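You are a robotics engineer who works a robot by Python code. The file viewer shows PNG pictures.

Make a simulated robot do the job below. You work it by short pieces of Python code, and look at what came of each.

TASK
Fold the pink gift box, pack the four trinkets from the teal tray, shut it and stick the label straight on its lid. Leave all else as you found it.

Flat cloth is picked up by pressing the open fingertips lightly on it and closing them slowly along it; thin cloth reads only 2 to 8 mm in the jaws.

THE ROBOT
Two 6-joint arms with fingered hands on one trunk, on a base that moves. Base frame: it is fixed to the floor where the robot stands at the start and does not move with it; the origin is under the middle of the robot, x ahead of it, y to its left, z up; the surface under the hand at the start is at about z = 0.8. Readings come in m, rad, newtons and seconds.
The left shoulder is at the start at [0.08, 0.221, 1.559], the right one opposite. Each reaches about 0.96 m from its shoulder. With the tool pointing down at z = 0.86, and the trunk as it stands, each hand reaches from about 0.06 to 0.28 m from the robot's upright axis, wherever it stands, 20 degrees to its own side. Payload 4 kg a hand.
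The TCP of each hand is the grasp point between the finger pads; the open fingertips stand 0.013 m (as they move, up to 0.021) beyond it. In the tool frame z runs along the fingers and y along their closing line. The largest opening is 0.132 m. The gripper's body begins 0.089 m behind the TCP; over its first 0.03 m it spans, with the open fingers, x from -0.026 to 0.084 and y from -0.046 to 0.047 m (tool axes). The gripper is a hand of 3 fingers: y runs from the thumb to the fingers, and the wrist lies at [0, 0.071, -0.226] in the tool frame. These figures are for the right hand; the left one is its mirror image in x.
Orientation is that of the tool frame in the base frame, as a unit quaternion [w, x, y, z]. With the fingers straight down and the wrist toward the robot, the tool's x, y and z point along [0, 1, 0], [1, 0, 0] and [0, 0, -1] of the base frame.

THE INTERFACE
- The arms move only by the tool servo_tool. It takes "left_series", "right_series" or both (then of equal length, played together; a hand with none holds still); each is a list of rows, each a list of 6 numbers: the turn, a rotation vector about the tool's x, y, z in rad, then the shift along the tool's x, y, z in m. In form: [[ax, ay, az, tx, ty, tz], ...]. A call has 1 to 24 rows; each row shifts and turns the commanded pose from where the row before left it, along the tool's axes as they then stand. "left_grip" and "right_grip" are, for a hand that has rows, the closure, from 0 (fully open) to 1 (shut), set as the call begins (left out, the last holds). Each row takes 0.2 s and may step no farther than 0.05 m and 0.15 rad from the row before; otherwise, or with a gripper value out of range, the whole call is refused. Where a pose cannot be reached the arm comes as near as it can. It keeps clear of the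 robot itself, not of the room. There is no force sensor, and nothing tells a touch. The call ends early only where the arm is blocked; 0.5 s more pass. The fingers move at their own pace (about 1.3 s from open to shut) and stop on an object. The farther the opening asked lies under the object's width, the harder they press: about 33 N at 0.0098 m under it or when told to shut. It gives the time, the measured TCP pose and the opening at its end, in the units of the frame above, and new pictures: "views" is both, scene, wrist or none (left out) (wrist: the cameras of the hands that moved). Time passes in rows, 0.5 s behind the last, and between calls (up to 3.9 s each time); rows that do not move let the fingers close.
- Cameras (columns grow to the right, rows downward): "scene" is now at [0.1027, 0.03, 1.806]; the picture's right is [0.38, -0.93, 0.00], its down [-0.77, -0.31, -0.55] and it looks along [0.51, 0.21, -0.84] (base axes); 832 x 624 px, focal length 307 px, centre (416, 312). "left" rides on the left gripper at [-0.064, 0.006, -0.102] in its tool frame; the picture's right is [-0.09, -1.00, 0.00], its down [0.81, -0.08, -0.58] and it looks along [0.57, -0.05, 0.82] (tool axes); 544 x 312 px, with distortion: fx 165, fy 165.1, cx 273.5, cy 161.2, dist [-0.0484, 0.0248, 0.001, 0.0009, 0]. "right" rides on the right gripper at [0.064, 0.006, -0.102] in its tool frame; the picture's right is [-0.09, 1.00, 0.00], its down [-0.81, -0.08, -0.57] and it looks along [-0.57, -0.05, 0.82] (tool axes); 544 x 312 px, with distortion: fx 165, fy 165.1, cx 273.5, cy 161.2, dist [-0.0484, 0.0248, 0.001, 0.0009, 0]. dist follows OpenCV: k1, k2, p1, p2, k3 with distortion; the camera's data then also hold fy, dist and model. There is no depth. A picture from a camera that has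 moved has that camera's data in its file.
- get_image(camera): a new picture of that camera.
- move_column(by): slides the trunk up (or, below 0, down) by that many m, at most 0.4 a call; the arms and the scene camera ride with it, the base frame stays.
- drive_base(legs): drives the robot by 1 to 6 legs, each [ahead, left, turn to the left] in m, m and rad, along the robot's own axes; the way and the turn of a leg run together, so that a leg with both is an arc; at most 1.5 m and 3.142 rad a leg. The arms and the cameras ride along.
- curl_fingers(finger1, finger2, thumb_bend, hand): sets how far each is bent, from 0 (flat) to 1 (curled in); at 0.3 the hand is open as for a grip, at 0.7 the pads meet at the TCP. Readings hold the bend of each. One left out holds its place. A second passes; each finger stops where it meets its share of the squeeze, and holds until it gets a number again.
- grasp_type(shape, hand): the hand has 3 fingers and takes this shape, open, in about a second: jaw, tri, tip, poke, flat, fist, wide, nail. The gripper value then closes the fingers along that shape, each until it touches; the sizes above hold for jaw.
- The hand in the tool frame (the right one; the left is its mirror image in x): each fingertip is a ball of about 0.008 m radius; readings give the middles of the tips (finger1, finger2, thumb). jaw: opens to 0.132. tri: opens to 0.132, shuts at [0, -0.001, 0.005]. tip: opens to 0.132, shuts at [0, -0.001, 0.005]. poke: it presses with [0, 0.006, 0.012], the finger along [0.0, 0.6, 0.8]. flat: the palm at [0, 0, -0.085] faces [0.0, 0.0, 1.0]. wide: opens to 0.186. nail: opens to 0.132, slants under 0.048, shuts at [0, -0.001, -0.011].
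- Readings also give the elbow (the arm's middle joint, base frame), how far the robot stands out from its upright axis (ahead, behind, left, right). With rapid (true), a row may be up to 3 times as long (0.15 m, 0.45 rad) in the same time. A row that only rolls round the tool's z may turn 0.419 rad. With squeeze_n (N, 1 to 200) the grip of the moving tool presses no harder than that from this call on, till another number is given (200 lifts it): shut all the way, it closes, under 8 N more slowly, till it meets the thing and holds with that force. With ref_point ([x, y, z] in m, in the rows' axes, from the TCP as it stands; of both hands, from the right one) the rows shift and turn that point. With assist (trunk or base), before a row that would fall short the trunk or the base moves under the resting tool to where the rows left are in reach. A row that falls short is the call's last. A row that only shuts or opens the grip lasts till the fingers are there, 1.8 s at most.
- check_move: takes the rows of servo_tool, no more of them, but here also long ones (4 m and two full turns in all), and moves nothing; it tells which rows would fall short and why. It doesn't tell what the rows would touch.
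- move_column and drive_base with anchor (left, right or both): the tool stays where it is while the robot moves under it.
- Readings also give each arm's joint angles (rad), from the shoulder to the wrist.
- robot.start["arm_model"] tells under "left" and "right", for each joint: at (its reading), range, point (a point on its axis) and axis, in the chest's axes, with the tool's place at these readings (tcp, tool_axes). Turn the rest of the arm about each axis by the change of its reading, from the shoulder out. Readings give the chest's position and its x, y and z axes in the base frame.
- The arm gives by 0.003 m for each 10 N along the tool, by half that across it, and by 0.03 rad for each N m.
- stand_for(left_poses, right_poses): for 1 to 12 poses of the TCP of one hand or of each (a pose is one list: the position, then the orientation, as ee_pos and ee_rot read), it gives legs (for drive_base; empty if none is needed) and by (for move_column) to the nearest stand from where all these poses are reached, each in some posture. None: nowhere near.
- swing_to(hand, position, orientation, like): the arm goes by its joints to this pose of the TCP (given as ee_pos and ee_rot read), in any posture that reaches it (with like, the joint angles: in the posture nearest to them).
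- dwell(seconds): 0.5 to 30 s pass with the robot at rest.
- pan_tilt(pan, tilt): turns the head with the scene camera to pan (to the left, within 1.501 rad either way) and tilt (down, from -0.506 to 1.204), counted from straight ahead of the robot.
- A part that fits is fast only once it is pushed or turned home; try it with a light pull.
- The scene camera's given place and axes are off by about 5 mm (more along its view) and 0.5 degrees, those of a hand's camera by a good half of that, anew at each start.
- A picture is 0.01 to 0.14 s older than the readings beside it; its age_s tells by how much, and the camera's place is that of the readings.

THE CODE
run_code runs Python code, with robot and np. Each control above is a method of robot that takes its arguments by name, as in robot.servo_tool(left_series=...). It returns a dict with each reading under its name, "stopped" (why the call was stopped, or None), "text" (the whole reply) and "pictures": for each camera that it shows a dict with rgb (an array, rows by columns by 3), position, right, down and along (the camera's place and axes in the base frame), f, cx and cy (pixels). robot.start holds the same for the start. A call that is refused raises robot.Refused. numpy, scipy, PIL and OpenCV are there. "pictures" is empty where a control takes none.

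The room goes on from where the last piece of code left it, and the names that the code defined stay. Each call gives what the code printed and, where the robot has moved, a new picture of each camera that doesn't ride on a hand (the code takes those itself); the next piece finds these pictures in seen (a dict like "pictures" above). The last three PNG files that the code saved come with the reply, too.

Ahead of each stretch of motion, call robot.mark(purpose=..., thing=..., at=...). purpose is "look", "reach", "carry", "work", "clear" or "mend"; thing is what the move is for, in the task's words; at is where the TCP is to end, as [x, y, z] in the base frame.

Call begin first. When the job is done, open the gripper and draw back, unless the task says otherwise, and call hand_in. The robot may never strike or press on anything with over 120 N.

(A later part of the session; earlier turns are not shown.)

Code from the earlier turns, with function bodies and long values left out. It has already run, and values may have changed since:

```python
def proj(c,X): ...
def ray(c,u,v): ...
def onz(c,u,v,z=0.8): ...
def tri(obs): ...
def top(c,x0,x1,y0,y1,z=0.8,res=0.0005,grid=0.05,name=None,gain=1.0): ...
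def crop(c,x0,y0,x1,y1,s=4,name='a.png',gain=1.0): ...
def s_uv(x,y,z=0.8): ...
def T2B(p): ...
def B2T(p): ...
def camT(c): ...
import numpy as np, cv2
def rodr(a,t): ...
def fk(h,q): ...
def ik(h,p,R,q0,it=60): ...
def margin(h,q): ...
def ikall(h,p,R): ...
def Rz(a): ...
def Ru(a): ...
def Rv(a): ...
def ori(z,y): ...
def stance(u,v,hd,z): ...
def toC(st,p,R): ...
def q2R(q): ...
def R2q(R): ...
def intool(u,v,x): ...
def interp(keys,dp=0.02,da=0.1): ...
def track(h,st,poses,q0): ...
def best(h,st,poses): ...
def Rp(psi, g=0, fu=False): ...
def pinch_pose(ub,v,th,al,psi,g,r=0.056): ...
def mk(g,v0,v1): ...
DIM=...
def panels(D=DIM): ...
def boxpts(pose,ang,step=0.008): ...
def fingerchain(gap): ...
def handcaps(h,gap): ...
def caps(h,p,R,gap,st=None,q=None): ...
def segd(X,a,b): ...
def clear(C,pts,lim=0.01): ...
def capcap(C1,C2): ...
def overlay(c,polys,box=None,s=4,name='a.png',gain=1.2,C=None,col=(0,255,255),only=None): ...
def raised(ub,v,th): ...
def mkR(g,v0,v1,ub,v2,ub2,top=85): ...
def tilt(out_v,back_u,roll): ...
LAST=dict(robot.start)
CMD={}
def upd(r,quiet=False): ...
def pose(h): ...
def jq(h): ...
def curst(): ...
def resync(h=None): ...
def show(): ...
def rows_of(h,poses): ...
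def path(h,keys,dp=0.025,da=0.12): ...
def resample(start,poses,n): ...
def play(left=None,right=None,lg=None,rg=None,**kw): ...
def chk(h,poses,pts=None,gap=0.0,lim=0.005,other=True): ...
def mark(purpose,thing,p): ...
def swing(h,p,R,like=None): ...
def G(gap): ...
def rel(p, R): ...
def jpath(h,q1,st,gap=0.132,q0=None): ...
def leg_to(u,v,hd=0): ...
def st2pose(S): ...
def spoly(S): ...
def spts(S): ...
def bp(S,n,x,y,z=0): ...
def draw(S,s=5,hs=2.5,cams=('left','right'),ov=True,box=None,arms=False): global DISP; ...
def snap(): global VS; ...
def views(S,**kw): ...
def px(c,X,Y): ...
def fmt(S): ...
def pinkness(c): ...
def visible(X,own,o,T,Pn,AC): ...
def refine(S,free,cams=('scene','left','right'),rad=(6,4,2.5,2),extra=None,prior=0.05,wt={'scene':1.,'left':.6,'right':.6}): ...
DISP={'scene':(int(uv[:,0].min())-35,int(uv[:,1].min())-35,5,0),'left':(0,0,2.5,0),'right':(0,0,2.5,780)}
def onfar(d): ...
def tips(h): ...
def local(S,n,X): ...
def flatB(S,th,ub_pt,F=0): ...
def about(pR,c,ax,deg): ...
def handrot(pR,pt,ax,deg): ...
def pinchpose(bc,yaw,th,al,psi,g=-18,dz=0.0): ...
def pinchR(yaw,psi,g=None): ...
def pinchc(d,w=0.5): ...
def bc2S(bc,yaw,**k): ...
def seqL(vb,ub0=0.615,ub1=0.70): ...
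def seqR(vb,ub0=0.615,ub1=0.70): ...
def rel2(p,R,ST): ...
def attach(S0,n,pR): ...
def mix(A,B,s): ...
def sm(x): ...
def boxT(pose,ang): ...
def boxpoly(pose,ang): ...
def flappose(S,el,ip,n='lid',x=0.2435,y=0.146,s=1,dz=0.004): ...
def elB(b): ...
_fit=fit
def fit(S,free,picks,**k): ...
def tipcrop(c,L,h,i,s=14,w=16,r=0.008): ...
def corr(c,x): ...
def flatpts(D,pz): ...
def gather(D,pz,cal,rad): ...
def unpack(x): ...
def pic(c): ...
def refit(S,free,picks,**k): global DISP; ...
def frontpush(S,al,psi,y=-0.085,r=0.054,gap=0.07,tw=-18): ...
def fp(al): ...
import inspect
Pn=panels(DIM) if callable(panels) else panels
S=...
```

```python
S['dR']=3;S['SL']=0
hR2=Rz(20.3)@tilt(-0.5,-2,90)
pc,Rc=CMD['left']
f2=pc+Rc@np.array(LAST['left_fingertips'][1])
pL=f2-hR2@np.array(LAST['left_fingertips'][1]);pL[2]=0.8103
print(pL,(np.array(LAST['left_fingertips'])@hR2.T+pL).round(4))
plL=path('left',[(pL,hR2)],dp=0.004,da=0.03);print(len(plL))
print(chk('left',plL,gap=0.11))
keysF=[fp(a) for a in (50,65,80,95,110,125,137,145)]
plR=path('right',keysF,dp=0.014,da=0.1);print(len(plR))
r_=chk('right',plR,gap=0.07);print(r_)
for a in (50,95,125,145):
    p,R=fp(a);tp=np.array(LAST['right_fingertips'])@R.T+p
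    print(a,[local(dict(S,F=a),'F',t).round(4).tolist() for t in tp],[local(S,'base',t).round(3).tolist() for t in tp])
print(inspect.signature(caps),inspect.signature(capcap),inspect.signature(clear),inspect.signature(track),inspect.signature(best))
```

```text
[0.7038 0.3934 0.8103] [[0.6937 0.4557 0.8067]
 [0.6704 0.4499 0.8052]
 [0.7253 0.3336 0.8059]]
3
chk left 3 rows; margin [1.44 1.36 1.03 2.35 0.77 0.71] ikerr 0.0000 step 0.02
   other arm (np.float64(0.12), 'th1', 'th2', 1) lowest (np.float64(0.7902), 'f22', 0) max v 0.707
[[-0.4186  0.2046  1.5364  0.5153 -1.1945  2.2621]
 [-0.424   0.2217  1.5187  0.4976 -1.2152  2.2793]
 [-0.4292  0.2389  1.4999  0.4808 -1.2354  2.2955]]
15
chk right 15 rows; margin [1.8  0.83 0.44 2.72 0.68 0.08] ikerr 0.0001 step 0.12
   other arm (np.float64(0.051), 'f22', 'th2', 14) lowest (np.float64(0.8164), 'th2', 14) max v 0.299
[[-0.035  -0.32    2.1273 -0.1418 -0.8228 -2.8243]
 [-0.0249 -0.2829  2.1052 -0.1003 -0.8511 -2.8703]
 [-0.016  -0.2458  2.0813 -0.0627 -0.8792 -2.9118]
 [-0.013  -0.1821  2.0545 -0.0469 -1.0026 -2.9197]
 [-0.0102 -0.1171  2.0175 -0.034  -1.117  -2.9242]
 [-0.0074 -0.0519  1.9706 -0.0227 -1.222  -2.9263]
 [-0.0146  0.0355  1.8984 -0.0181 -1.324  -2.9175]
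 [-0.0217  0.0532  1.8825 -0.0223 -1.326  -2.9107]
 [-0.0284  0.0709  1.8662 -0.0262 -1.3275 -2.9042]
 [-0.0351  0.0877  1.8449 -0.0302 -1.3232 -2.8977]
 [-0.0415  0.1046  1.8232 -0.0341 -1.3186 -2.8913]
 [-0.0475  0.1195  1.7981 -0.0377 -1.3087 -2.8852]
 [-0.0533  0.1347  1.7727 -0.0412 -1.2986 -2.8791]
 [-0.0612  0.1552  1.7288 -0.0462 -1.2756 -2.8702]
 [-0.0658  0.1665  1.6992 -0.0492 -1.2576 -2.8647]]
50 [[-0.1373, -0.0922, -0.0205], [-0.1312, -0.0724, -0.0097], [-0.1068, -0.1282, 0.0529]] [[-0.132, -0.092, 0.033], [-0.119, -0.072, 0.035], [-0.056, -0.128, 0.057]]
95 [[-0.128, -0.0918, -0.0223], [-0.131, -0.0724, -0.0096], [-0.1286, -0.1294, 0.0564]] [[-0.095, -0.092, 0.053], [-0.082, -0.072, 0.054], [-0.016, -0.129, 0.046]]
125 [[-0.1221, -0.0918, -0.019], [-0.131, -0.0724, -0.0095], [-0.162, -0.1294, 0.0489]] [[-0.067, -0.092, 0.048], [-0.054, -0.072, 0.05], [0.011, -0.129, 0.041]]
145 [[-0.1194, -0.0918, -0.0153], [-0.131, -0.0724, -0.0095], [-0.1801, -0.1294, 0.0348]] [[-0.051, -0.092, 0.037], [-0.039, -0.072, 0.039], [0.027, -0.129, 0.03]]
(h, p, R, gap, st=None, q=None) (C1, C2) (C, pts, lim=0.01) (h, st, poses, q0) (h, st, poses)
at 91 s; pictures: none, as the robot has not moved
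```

```python
keysF=[fp(a) for a in (47,62,78,94,110,125,138,148,154)]
plR=path('right',keysF,dp=0.014,da=0.1)
plR=[CMD['right']]+plR
plL=path('left',[(pL,hR2)],dp=0.004,da=0.03);plL=plL+[plL[-1]]*(len(plR)-len(plL))
mark('work','front wall of the gift box',plR[-1][0])
play(left=plL,right=plR)
print(tips('left').round(4),[local(dict(S,F=154),'F',t).round(4).tolist() for t in tips('right')])
snap();VS_pk=dict(VS);views(dict(S,F=154),s=4)
```

```text
left p [0.7032 0.3922 0.8151] err mm [-0.6 -1.1  4.8] deg [ 0.1 -0.2 -0.1] gap 0.1086 q [-0.44  0.23  1.53  0.46 -1.25  2.31]
right p [0.7429 0.256  0.8386] err mm [ 0.8 -1.2  3.8] deg [0.4 0.7 0.7] gap 0.0714 q [-0.06  0.18  1.68 -0.03 -1.26 -2.88]
[[0.6933 0.4546 0.8116]
 [0.6699 0.4467 0.8102]
 [0.7246 0.3325 0.8106]] [[-0.1206, -0.0937, -0.0173], [-0.13, -0.0722, -0.016], [-0.1882, -0.1303, 0.024]]
at 95 s; pictures: scene, a.png, b.png
```

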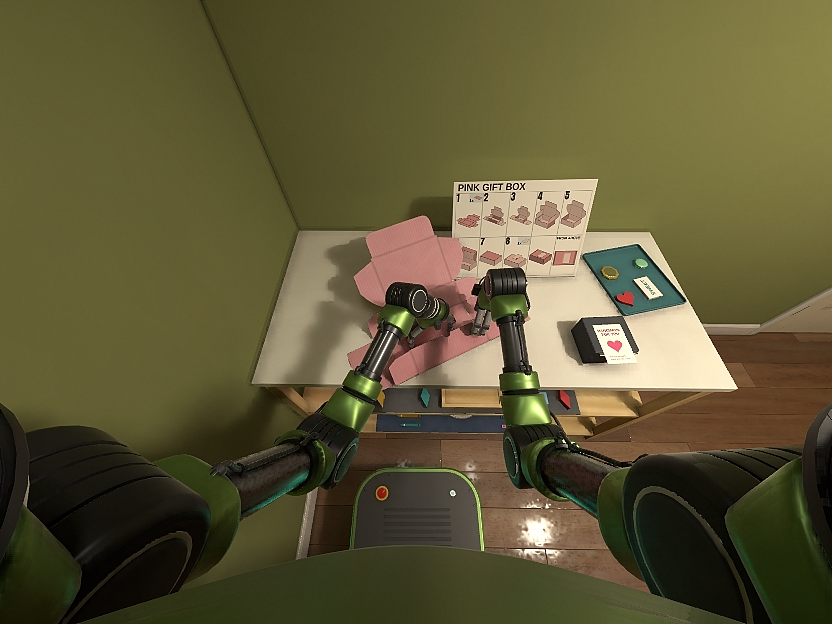

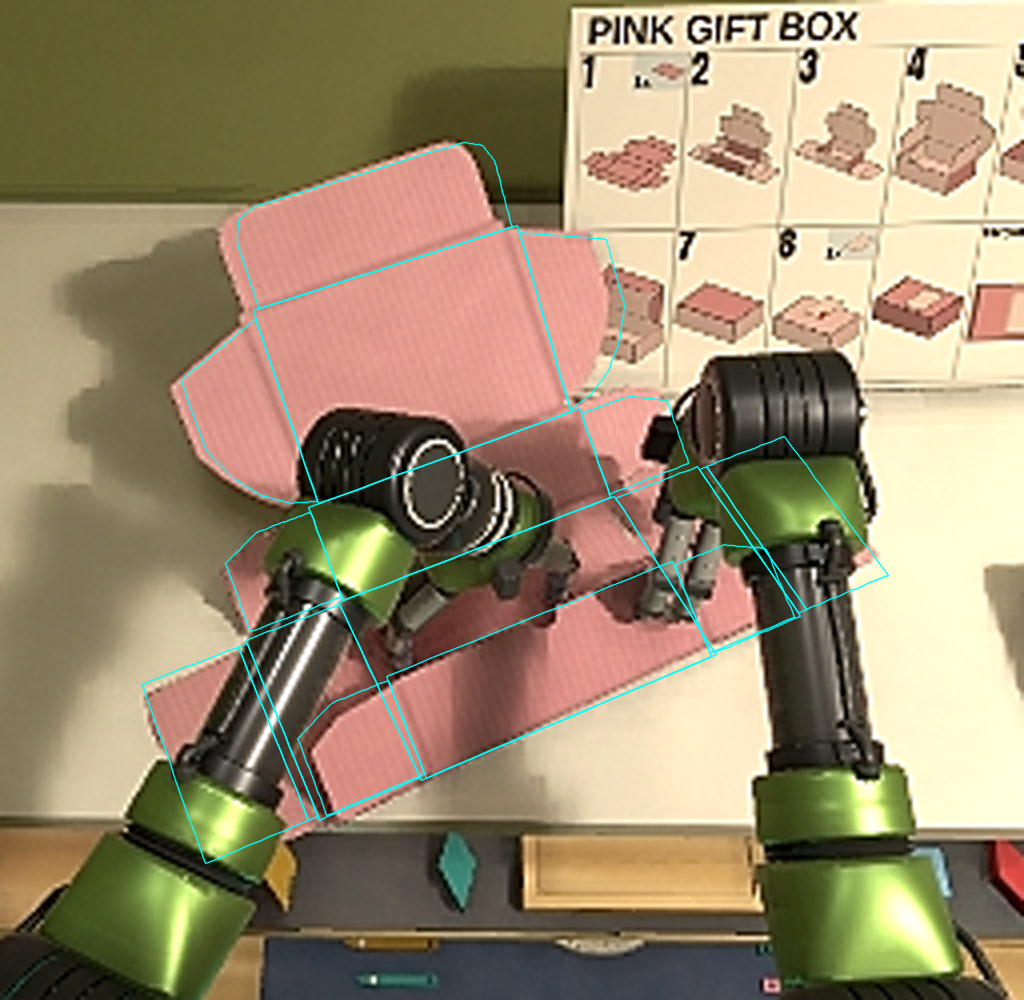

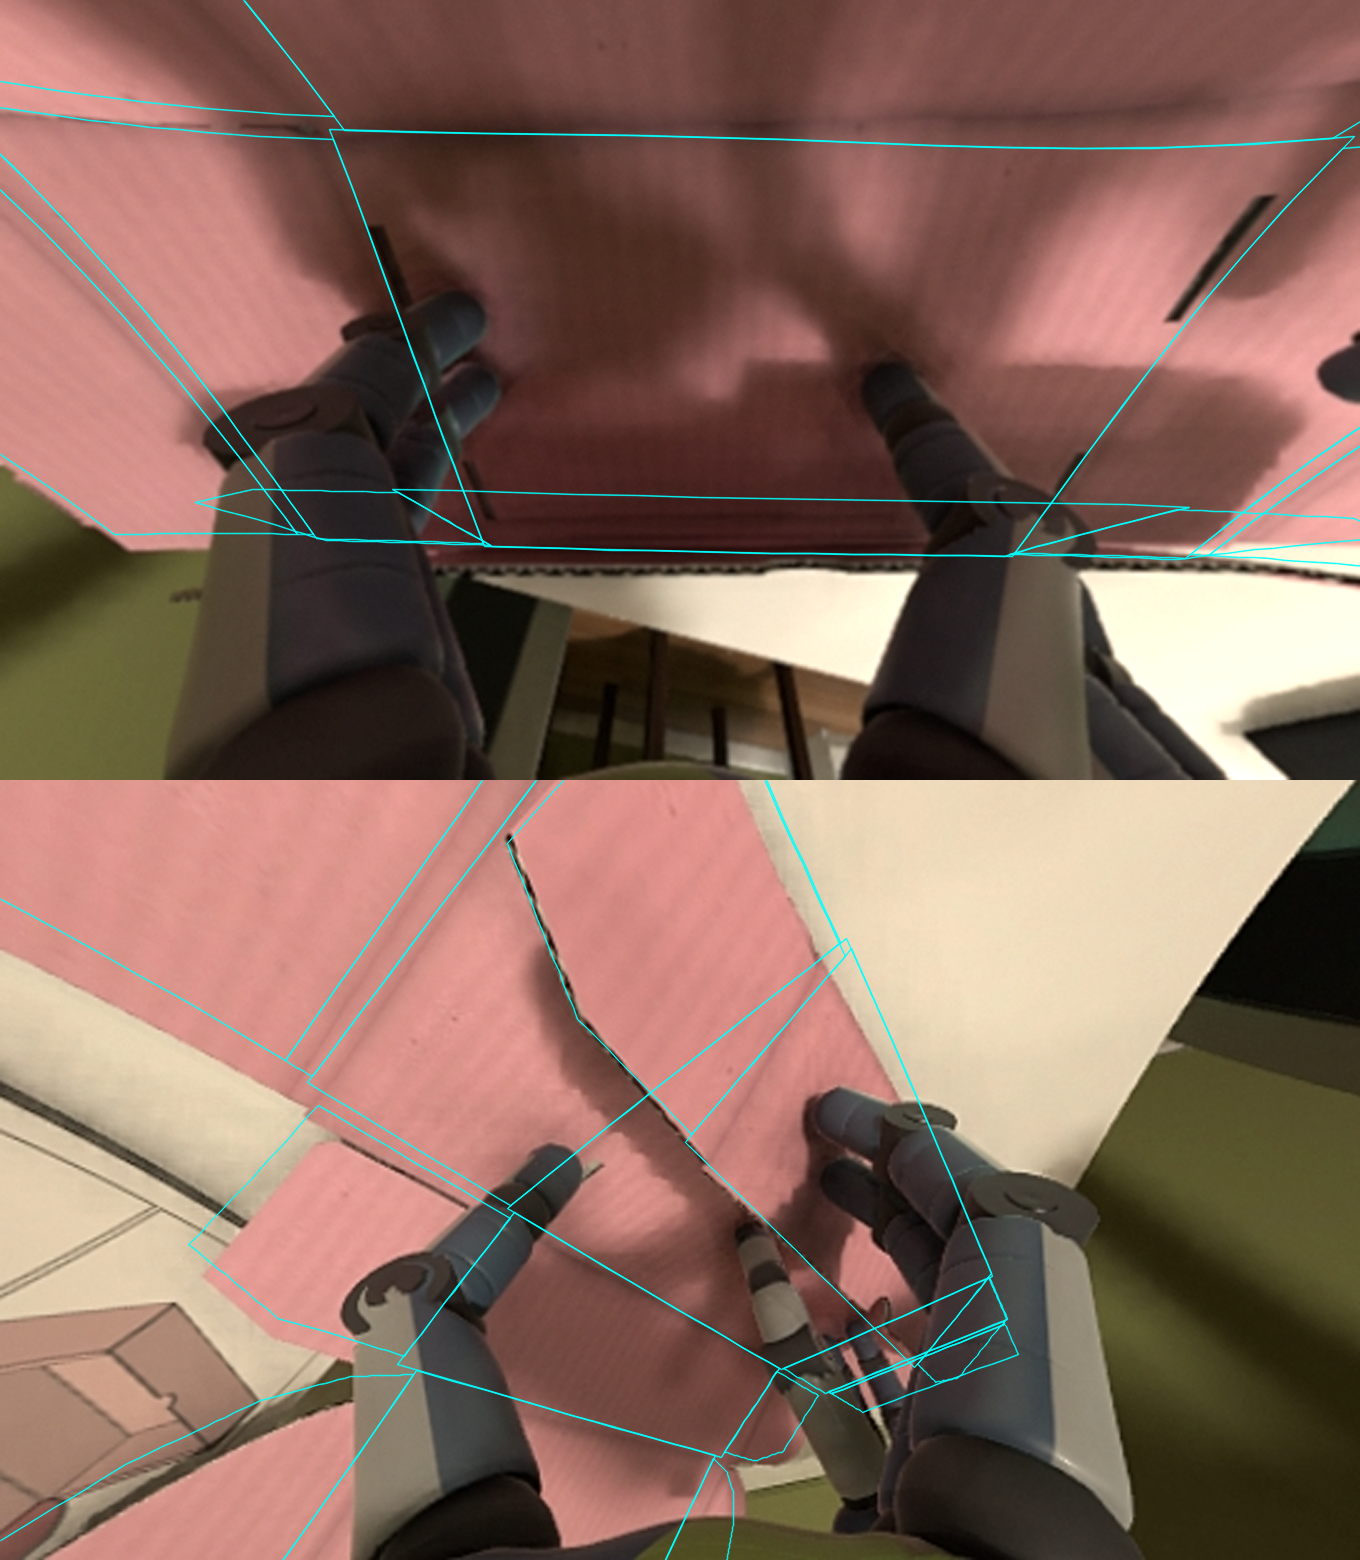

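```python
S2_=fit(dict(S,F=143,yaw=26.5),['u','v','yaw','F','B','lid'],[('scene','lid',2,243,320),('scene','lid',3,501,222),('scene','dL',5,171,388),('scene','IL',2,143,692),('left','base',2,322,135),('left','SL',3,228,548),
 ('right','base',1,508,1222),('right','eBR',2,205,1275),('right','eBR',1,330,1138),('right','eFR',2,509,836),('right','eFR',3,580,1017),('right','SR',('e',1),150,1030),('right','IR',('e',3),100,1003),
 ('left','F',('e',2),600,572),('left','F',('e',2),880,569),('left','base',('e',1),760,124),('left','base',('e',1),1130,112),('right','eFR',('e',0),790,895)][:5]+[('right','eBR',2,205,1275),('right','eBR',1,330,1138),('right','eFR',2,509,836),('right','eFR',3,580,1017),('left','F',('e',2),600,572),('left','F',('e',2),880,569),('left','base',('e',1),760,124),('left','base',('e',1),1130,112),('right','eFR',('e',0),790,895)])
print([local(S2_,'F',t).round(4).tolist() for t in tips('right')])
print([local(S2_,'base',t).round(4).tolist() for t in tips('left')])
views(S2_,s=4)
```

```text
fit rms 2.61 {'u': 0.7037, 'v': 0.3572, 'z': 0.803, 'yaw': 25.8, 'pitch': 0.0, 'roll': 0.0, 'F': 138.1, 'B': 32.1, 'lid': 9.8, 'dL': 3.1, 'SL': 0.0, 'T': 3.6, 'dR': 3.0}
   res [-0.4 -1.   0.2  0.7  0.1 -0.3 -0.7  0.1 -1.2  0.4 -1.2 -5.8 -4.9 -5.  -6.4  1.   2.6  7.1  0.  -0.7  1.7  2.6 -0. ]
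[[-0.12, -0.0931, -0.0081], [-0.1291, -0.0718, -0.0038], [-0.1729, -0.132, 0.0493]]
[[0.033, 0.0922, 0.0086], [0.0085, 0.0954, 0.0072], [0.008, -0.0313, 0.0076]]
at 95 s; pictures: a.png, b.png
```

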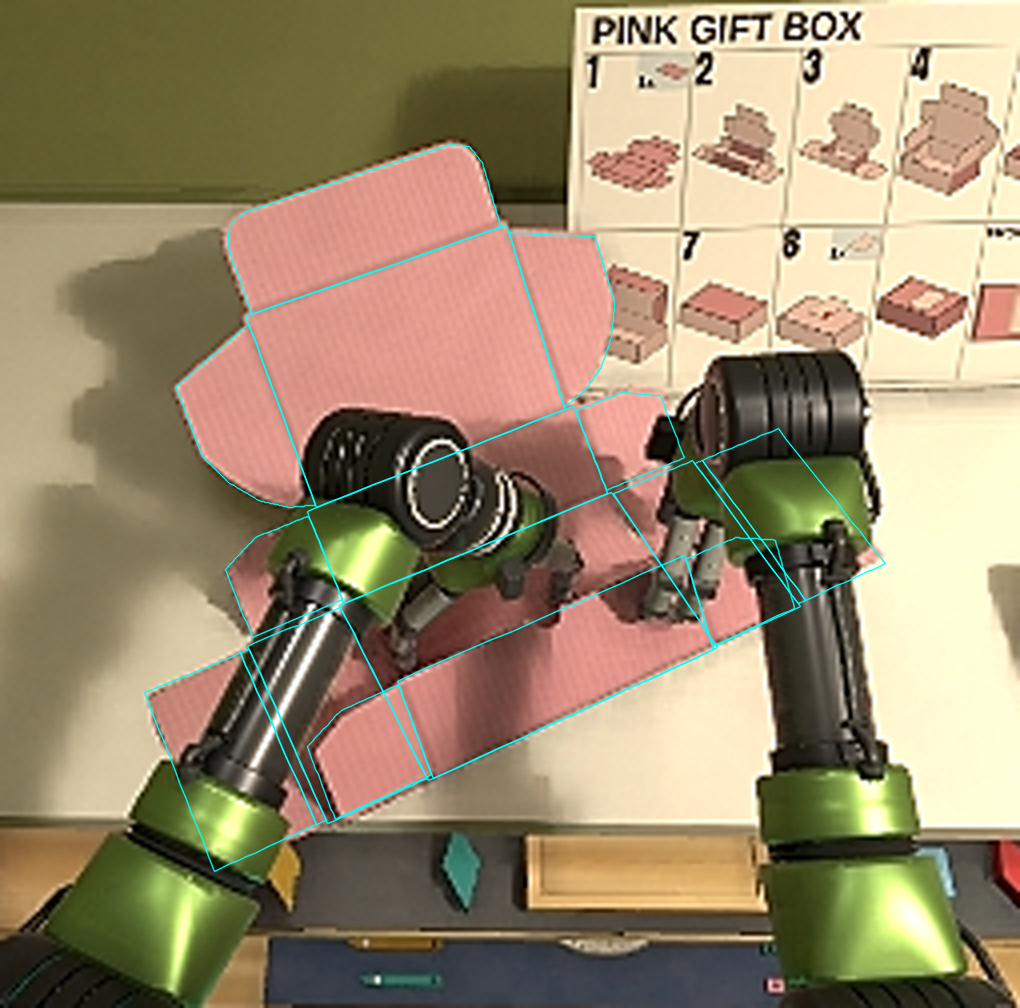

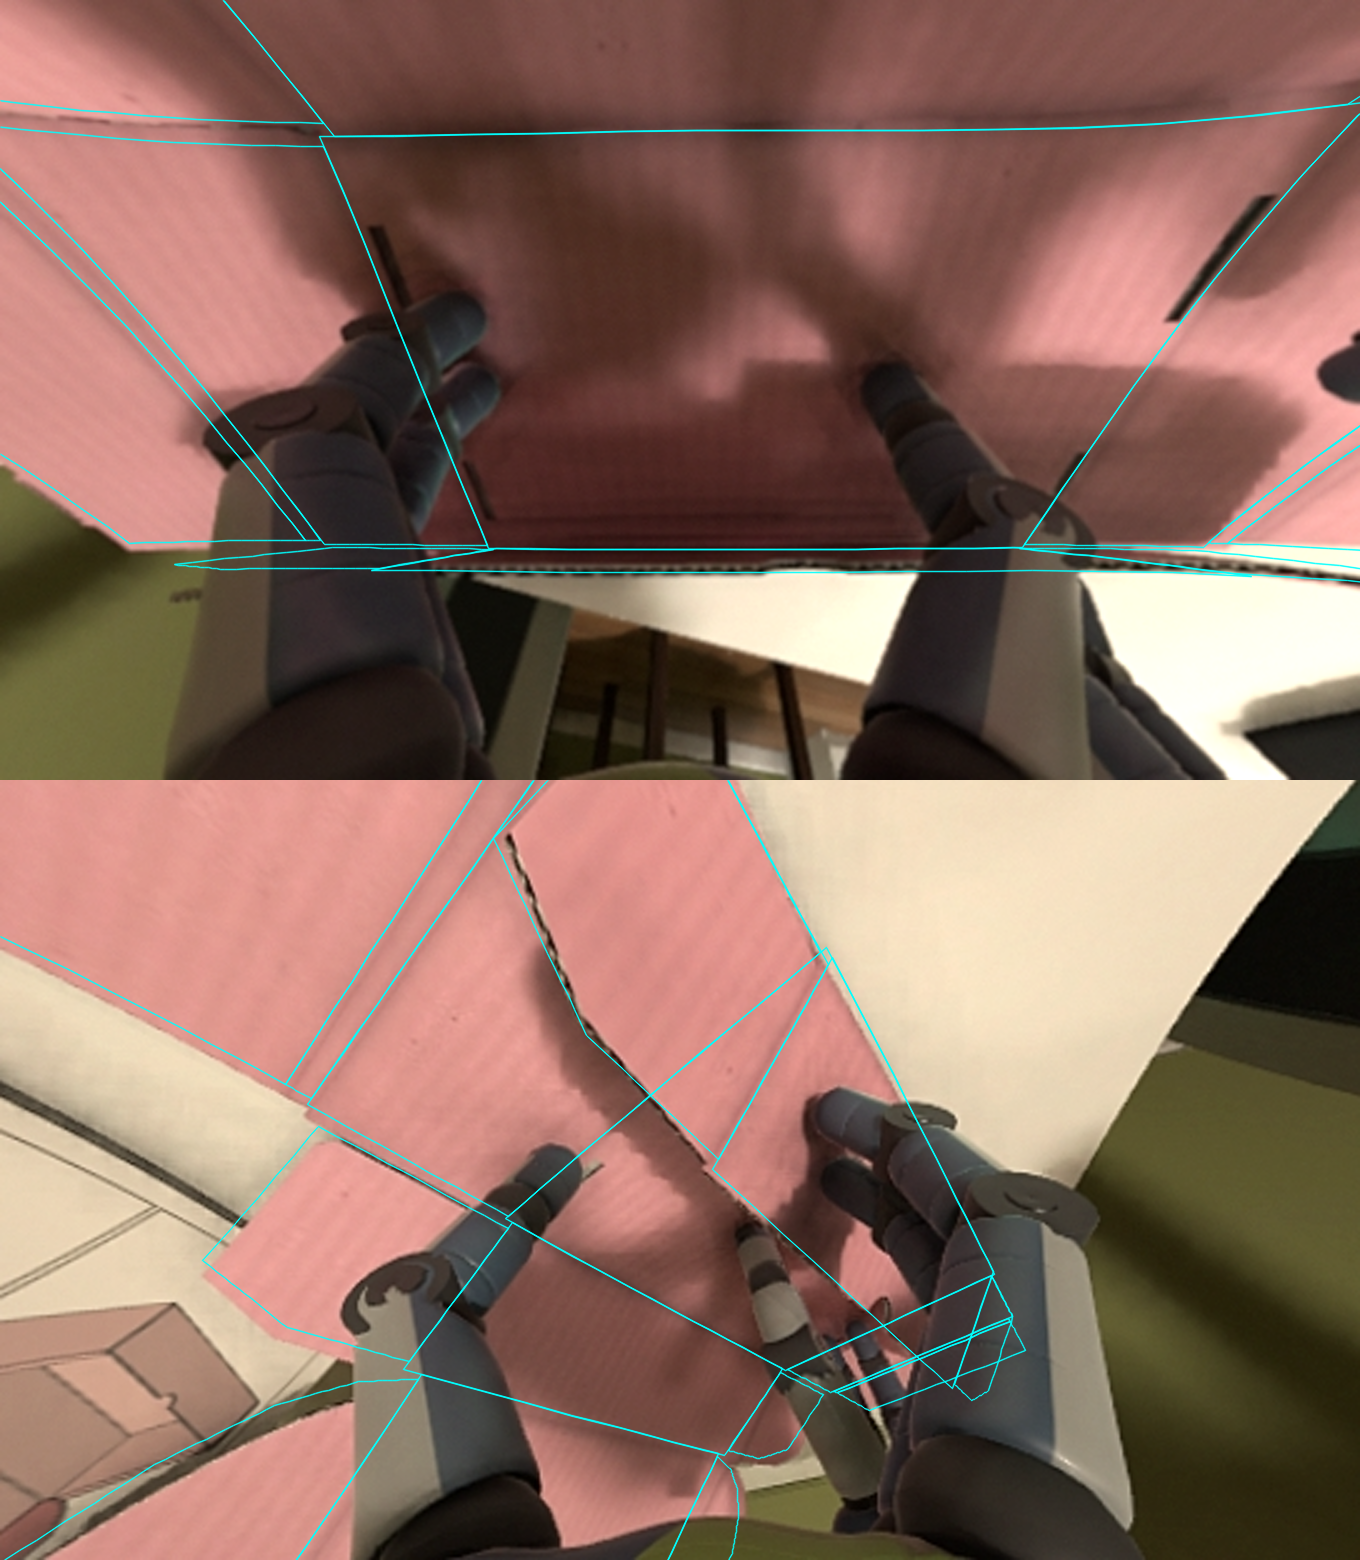

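```python
S=dict(S2_)
def fp2(al,psi=None): return frontpush(S,al,psi if psi else min(al+25,93),y=-0.072,tw=-31)
plR=path('right',[fp2(155),fp2(162)],dp=0.008,da=0.1)
plR=plR+[plR[-1]]
chk('right',plR,gap=0.07)
mark('work','front wall of the gift box',plR[-1][0])
play(right=plR)
snap();VS_pk=dict(VS);print([local(dict(S,F=153),'F',t).round(4).tolist() for t in tips('right')])
views(dict(S,F=153),s=4);import shutil;shutil.copy('b.png','c.png')
plR=path('right',[fp2(a) for a in (148,132,115,98,82,66)],dp=0.02,da=0.1)
chk('right',plR,gap=0.07)
mark('clear','front wall of the gift box',plR[-1][0])
play(right=plR)
snap();views(dict(S,F=85),s=4)
```

```text
chk right 3 rows; margin [1.79 1.32 0.89 2.81 0.81 0.14] ikerr 0.0001 step 0.02
   other arm (np.float64(0.041), 'f22', 'th2', 1) lowest (np.float64(0.8064), 'th2', 1) max v 0.306
left p [0.7039 0.3925 0.816 ] err mm [ 0.  -0.8  5.7] deg [ 0.2 -0.4 -0.2] gap 0.1083 q [-0.44  0.23  1.53  0.47 -1.25  2.31]
right p [0.7485 0.2574 0.8375] err mm [-1.5 -3.8  7.7] deg [0.7 1.2 1. ] gap 0.0727 q [-0.06  0.18  1.67 -0.02 -1.23 -2.9 ]
[[-0.1202, -0.0951, -0.0143], [-0.1295, -0.072, -0.0132], [-0.1879, -0.1326, 0.0259]]
chk right 6 rows; margin [1.8  1.13 0.63 2.81 0.72 0.06] ikerr 0.0000 step 0.06
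   other arm (np.float64(0.048), 'f22', 'th1', 0) lowest (np.float64(0.8173), 'th2', 0) max v 0.302
left p [0.7045 0.3927 0.817 ] err mm [ 0.7 -0.7  6.7] deg [ 0.3 -0.1 -0.1] gap 0.1117 q [-0.44  0.23  1.53  0.46 -1.25  2.31]
right p [0.6775 0.2271 0.8512] err mm [-1.3  0.3  0.2] deg [-0.1 -0.2 -0.1] gap 0.0697 q [ 0.   -0.04  1.97 -0.   -1.24 -2.95]
at 98 s; pictures: scene, c.png, a.png, b.png
```

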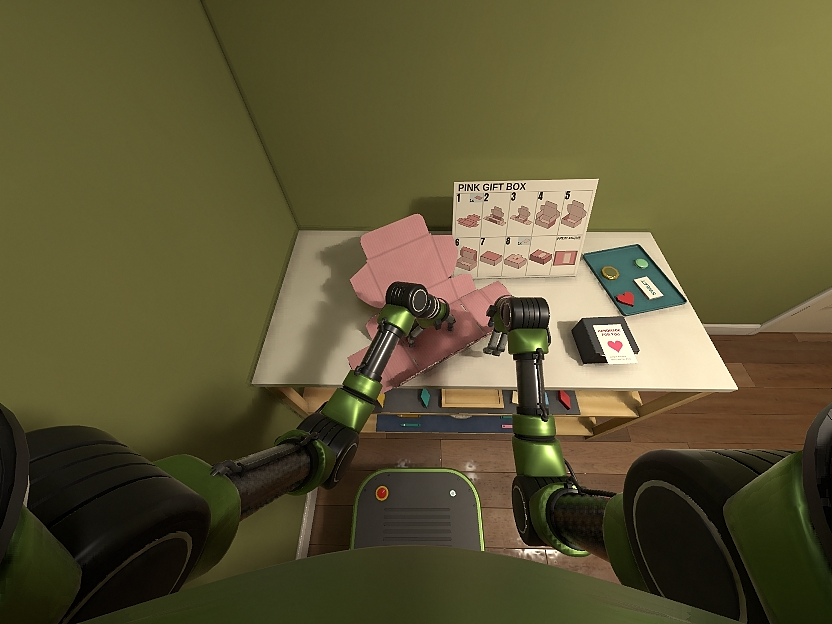

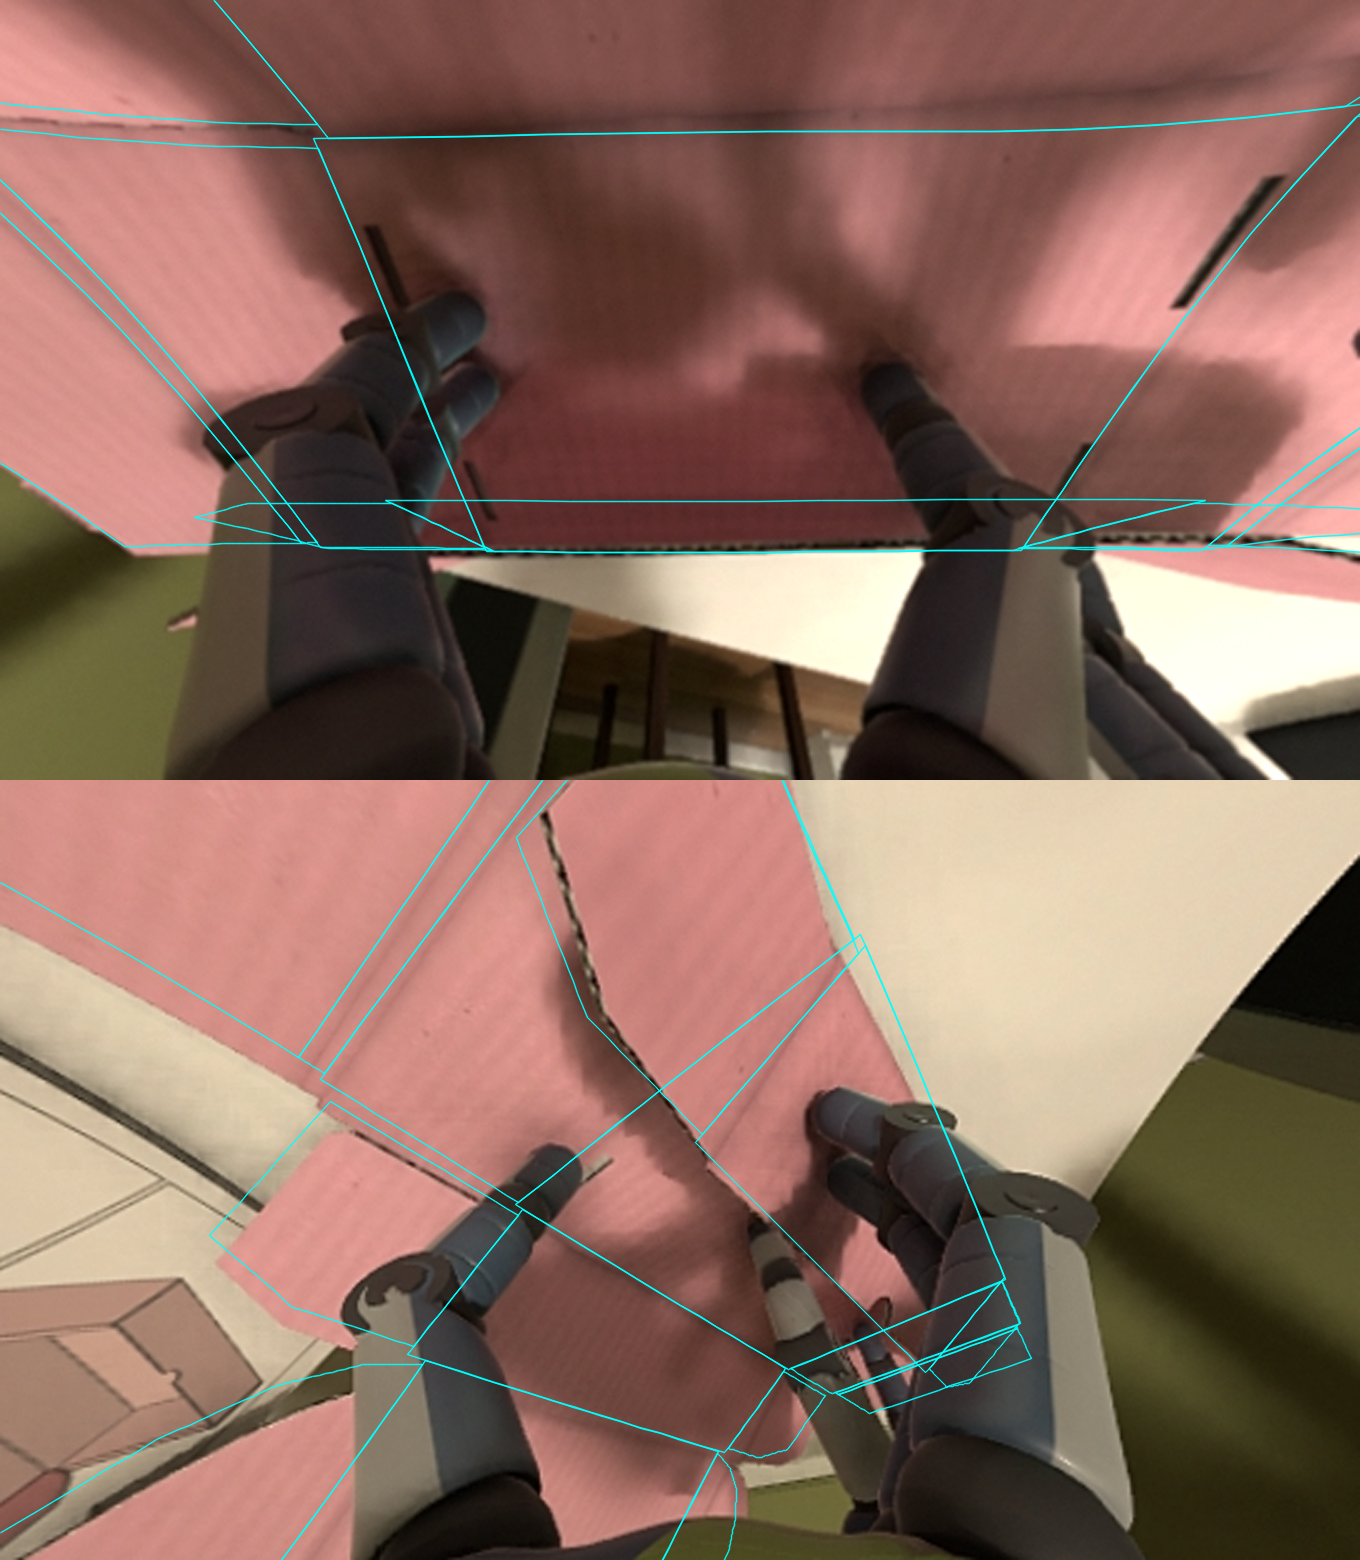

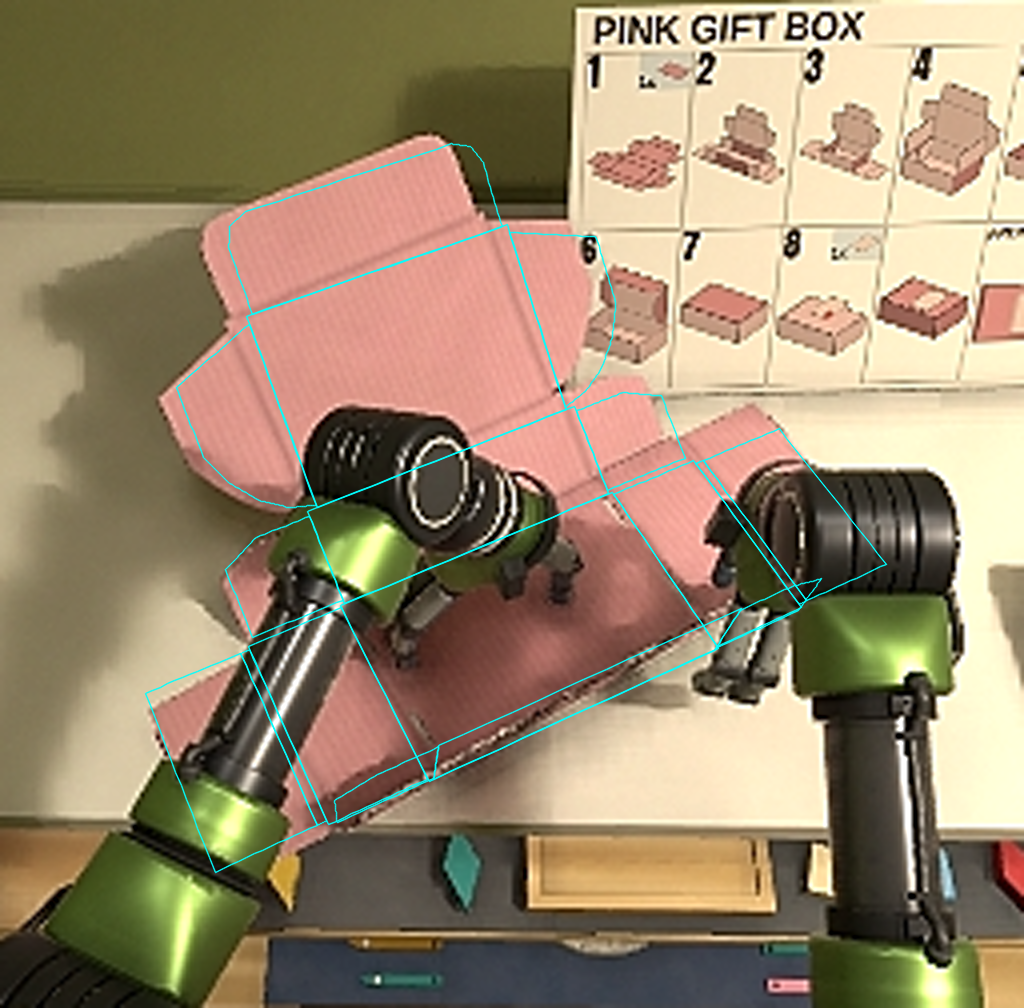

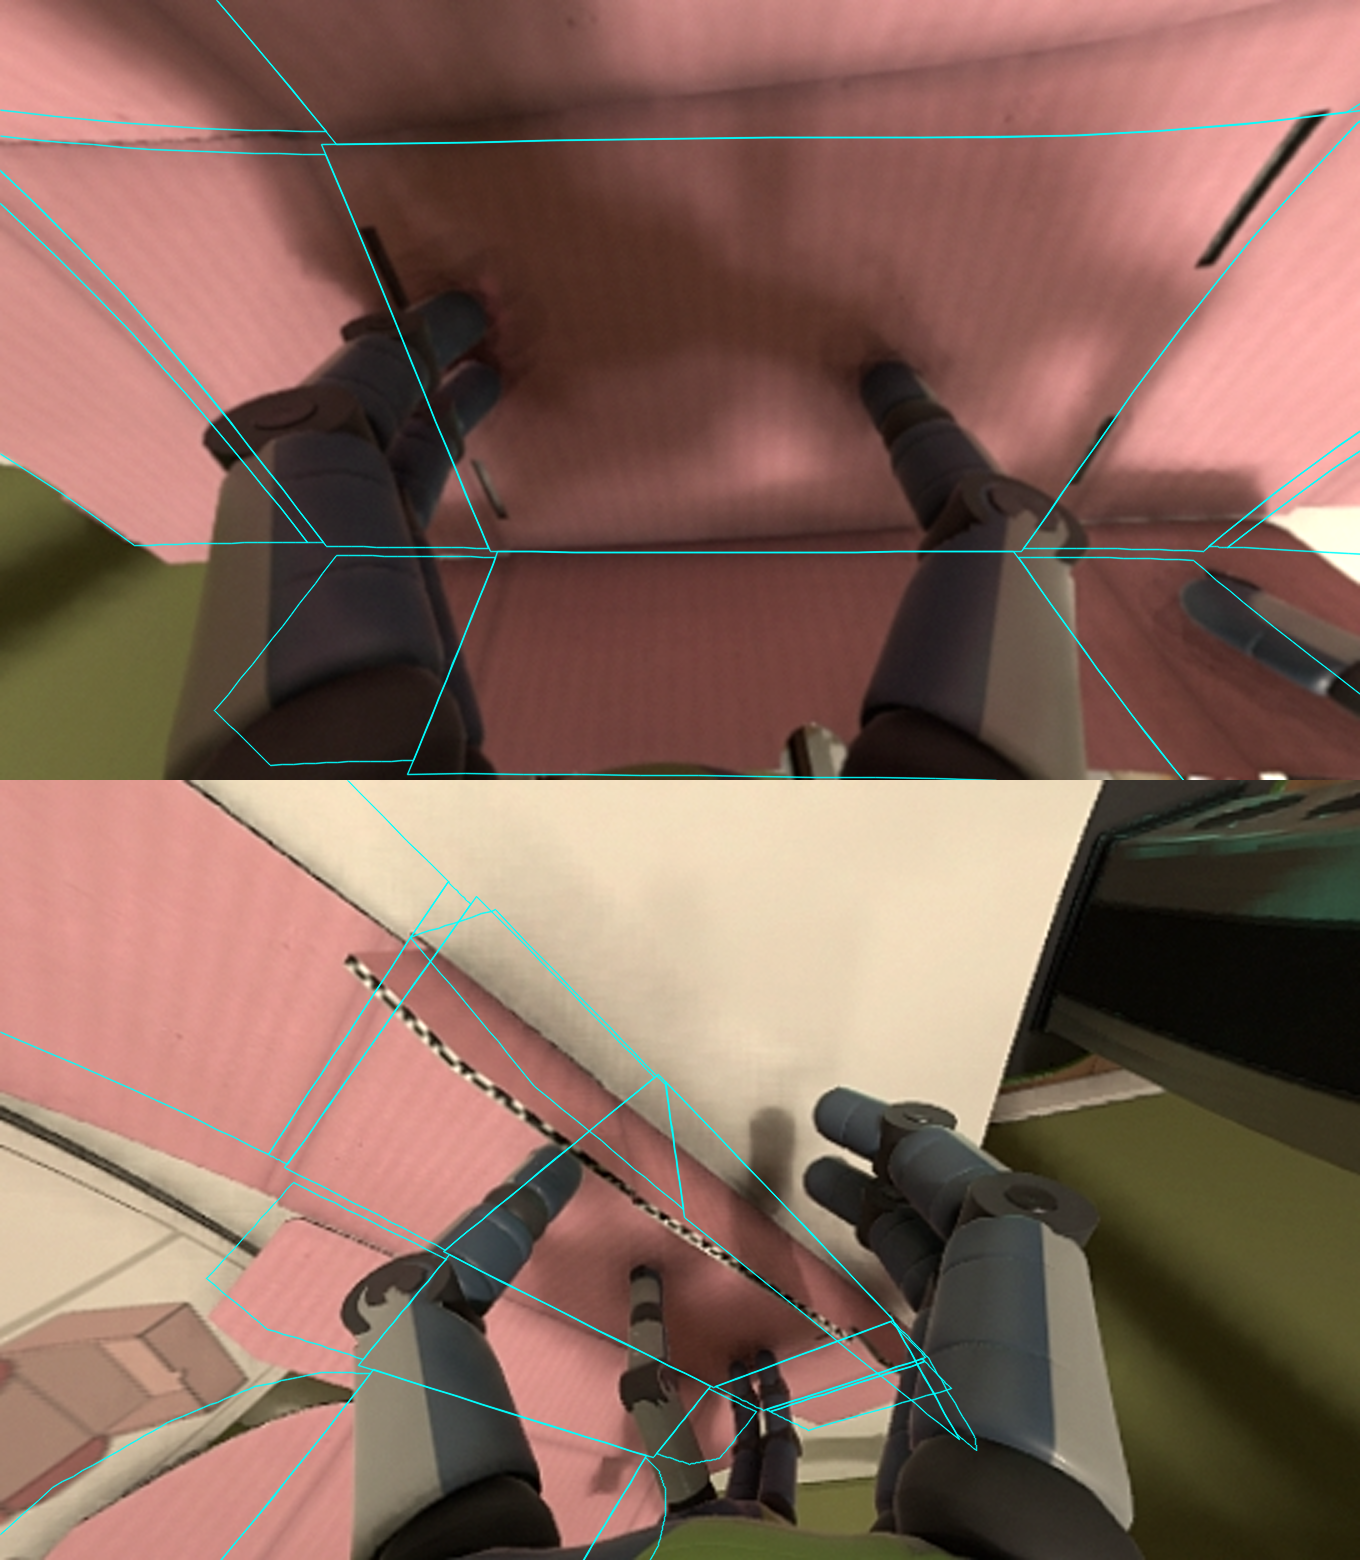

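```python
S=fit(dict(S,F=88,yaw=30,eFR=-3),['u','v','yaw','F','B','lid','eFR'],[('scene','lid',2,228,319),('scene','lid',3,484,213),('scene','dL',5,160,400),('scene','IR',2,754,404),('scene','IL',2,150,708),('left','base',2,322,138),('left','SL',3,170,563),
 ('right','eBR',2,210,1320),('right','eBR',1,290,1220),('right','eFR',2,347,961),('right','eFR',1,412,945),('right','F',('e',2),700,1247),('right','F',('e',2),820,1322),('left','base',('e',1),700,96),('left','base',('e',1),1130,42),('left','base',('e',3),800,534),('right','IR',('e',1),200,790),('scene','F',('e',2),500,732)][:6]+[('right','eBR',2,210,1320),('right','eBR',1,290,1220),('right','eFR',2,347,961),('right','F',('e',2),700,1247),('right','F',('e',2),820,1322),('left','base',('e',1),700,96),('left','base',('e',1),1130,42),('left','base',('e',3),800,534),('scene','F',('e',2),500,732)])
print([local(S,'base',t).round(4).tolist() for t in tips('left')]);print([local(S,'base',t).round(4).tolist() for t in tips('right')])
views(S,s=4)
```

```text
fit rms 2.07 {'u': 0.7127, 'v': 0.362, 'z': 0.803, 'yaw': 30.2, 'pitch': 0.0, 'roll': 0.0, 'F': 75.2, 'B': 40.6, 'lid': 7.0, 'dL': 3.1, 'SL': 0.0, 'T': 3.6, 'dR': 3.0, 'eFR': -1.0}
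   res [ -0.4   0.4   0.4  -0.2  -0.3  -0.4  -0.8   0.1  -1.8   0.1 -11.1   0.6  -0.6  -0.9   0.2  -1.5  -0.4  -0.2  -0.4   0.7  -0.4   0.   -0.4  -0. ]
[[0.0312, 0.0895, 0.0106], [0.0075, 0.0943, 0.008], [-0.0028, -0.0328, 0.0083]]
[[-0.1389, -0.0808, 0.0434], [-0.1228, -0.0627, 0.0458], [-0.0642, -0.1257, 0.0435]]
at 98 s; pictures: a.png, b.png
```

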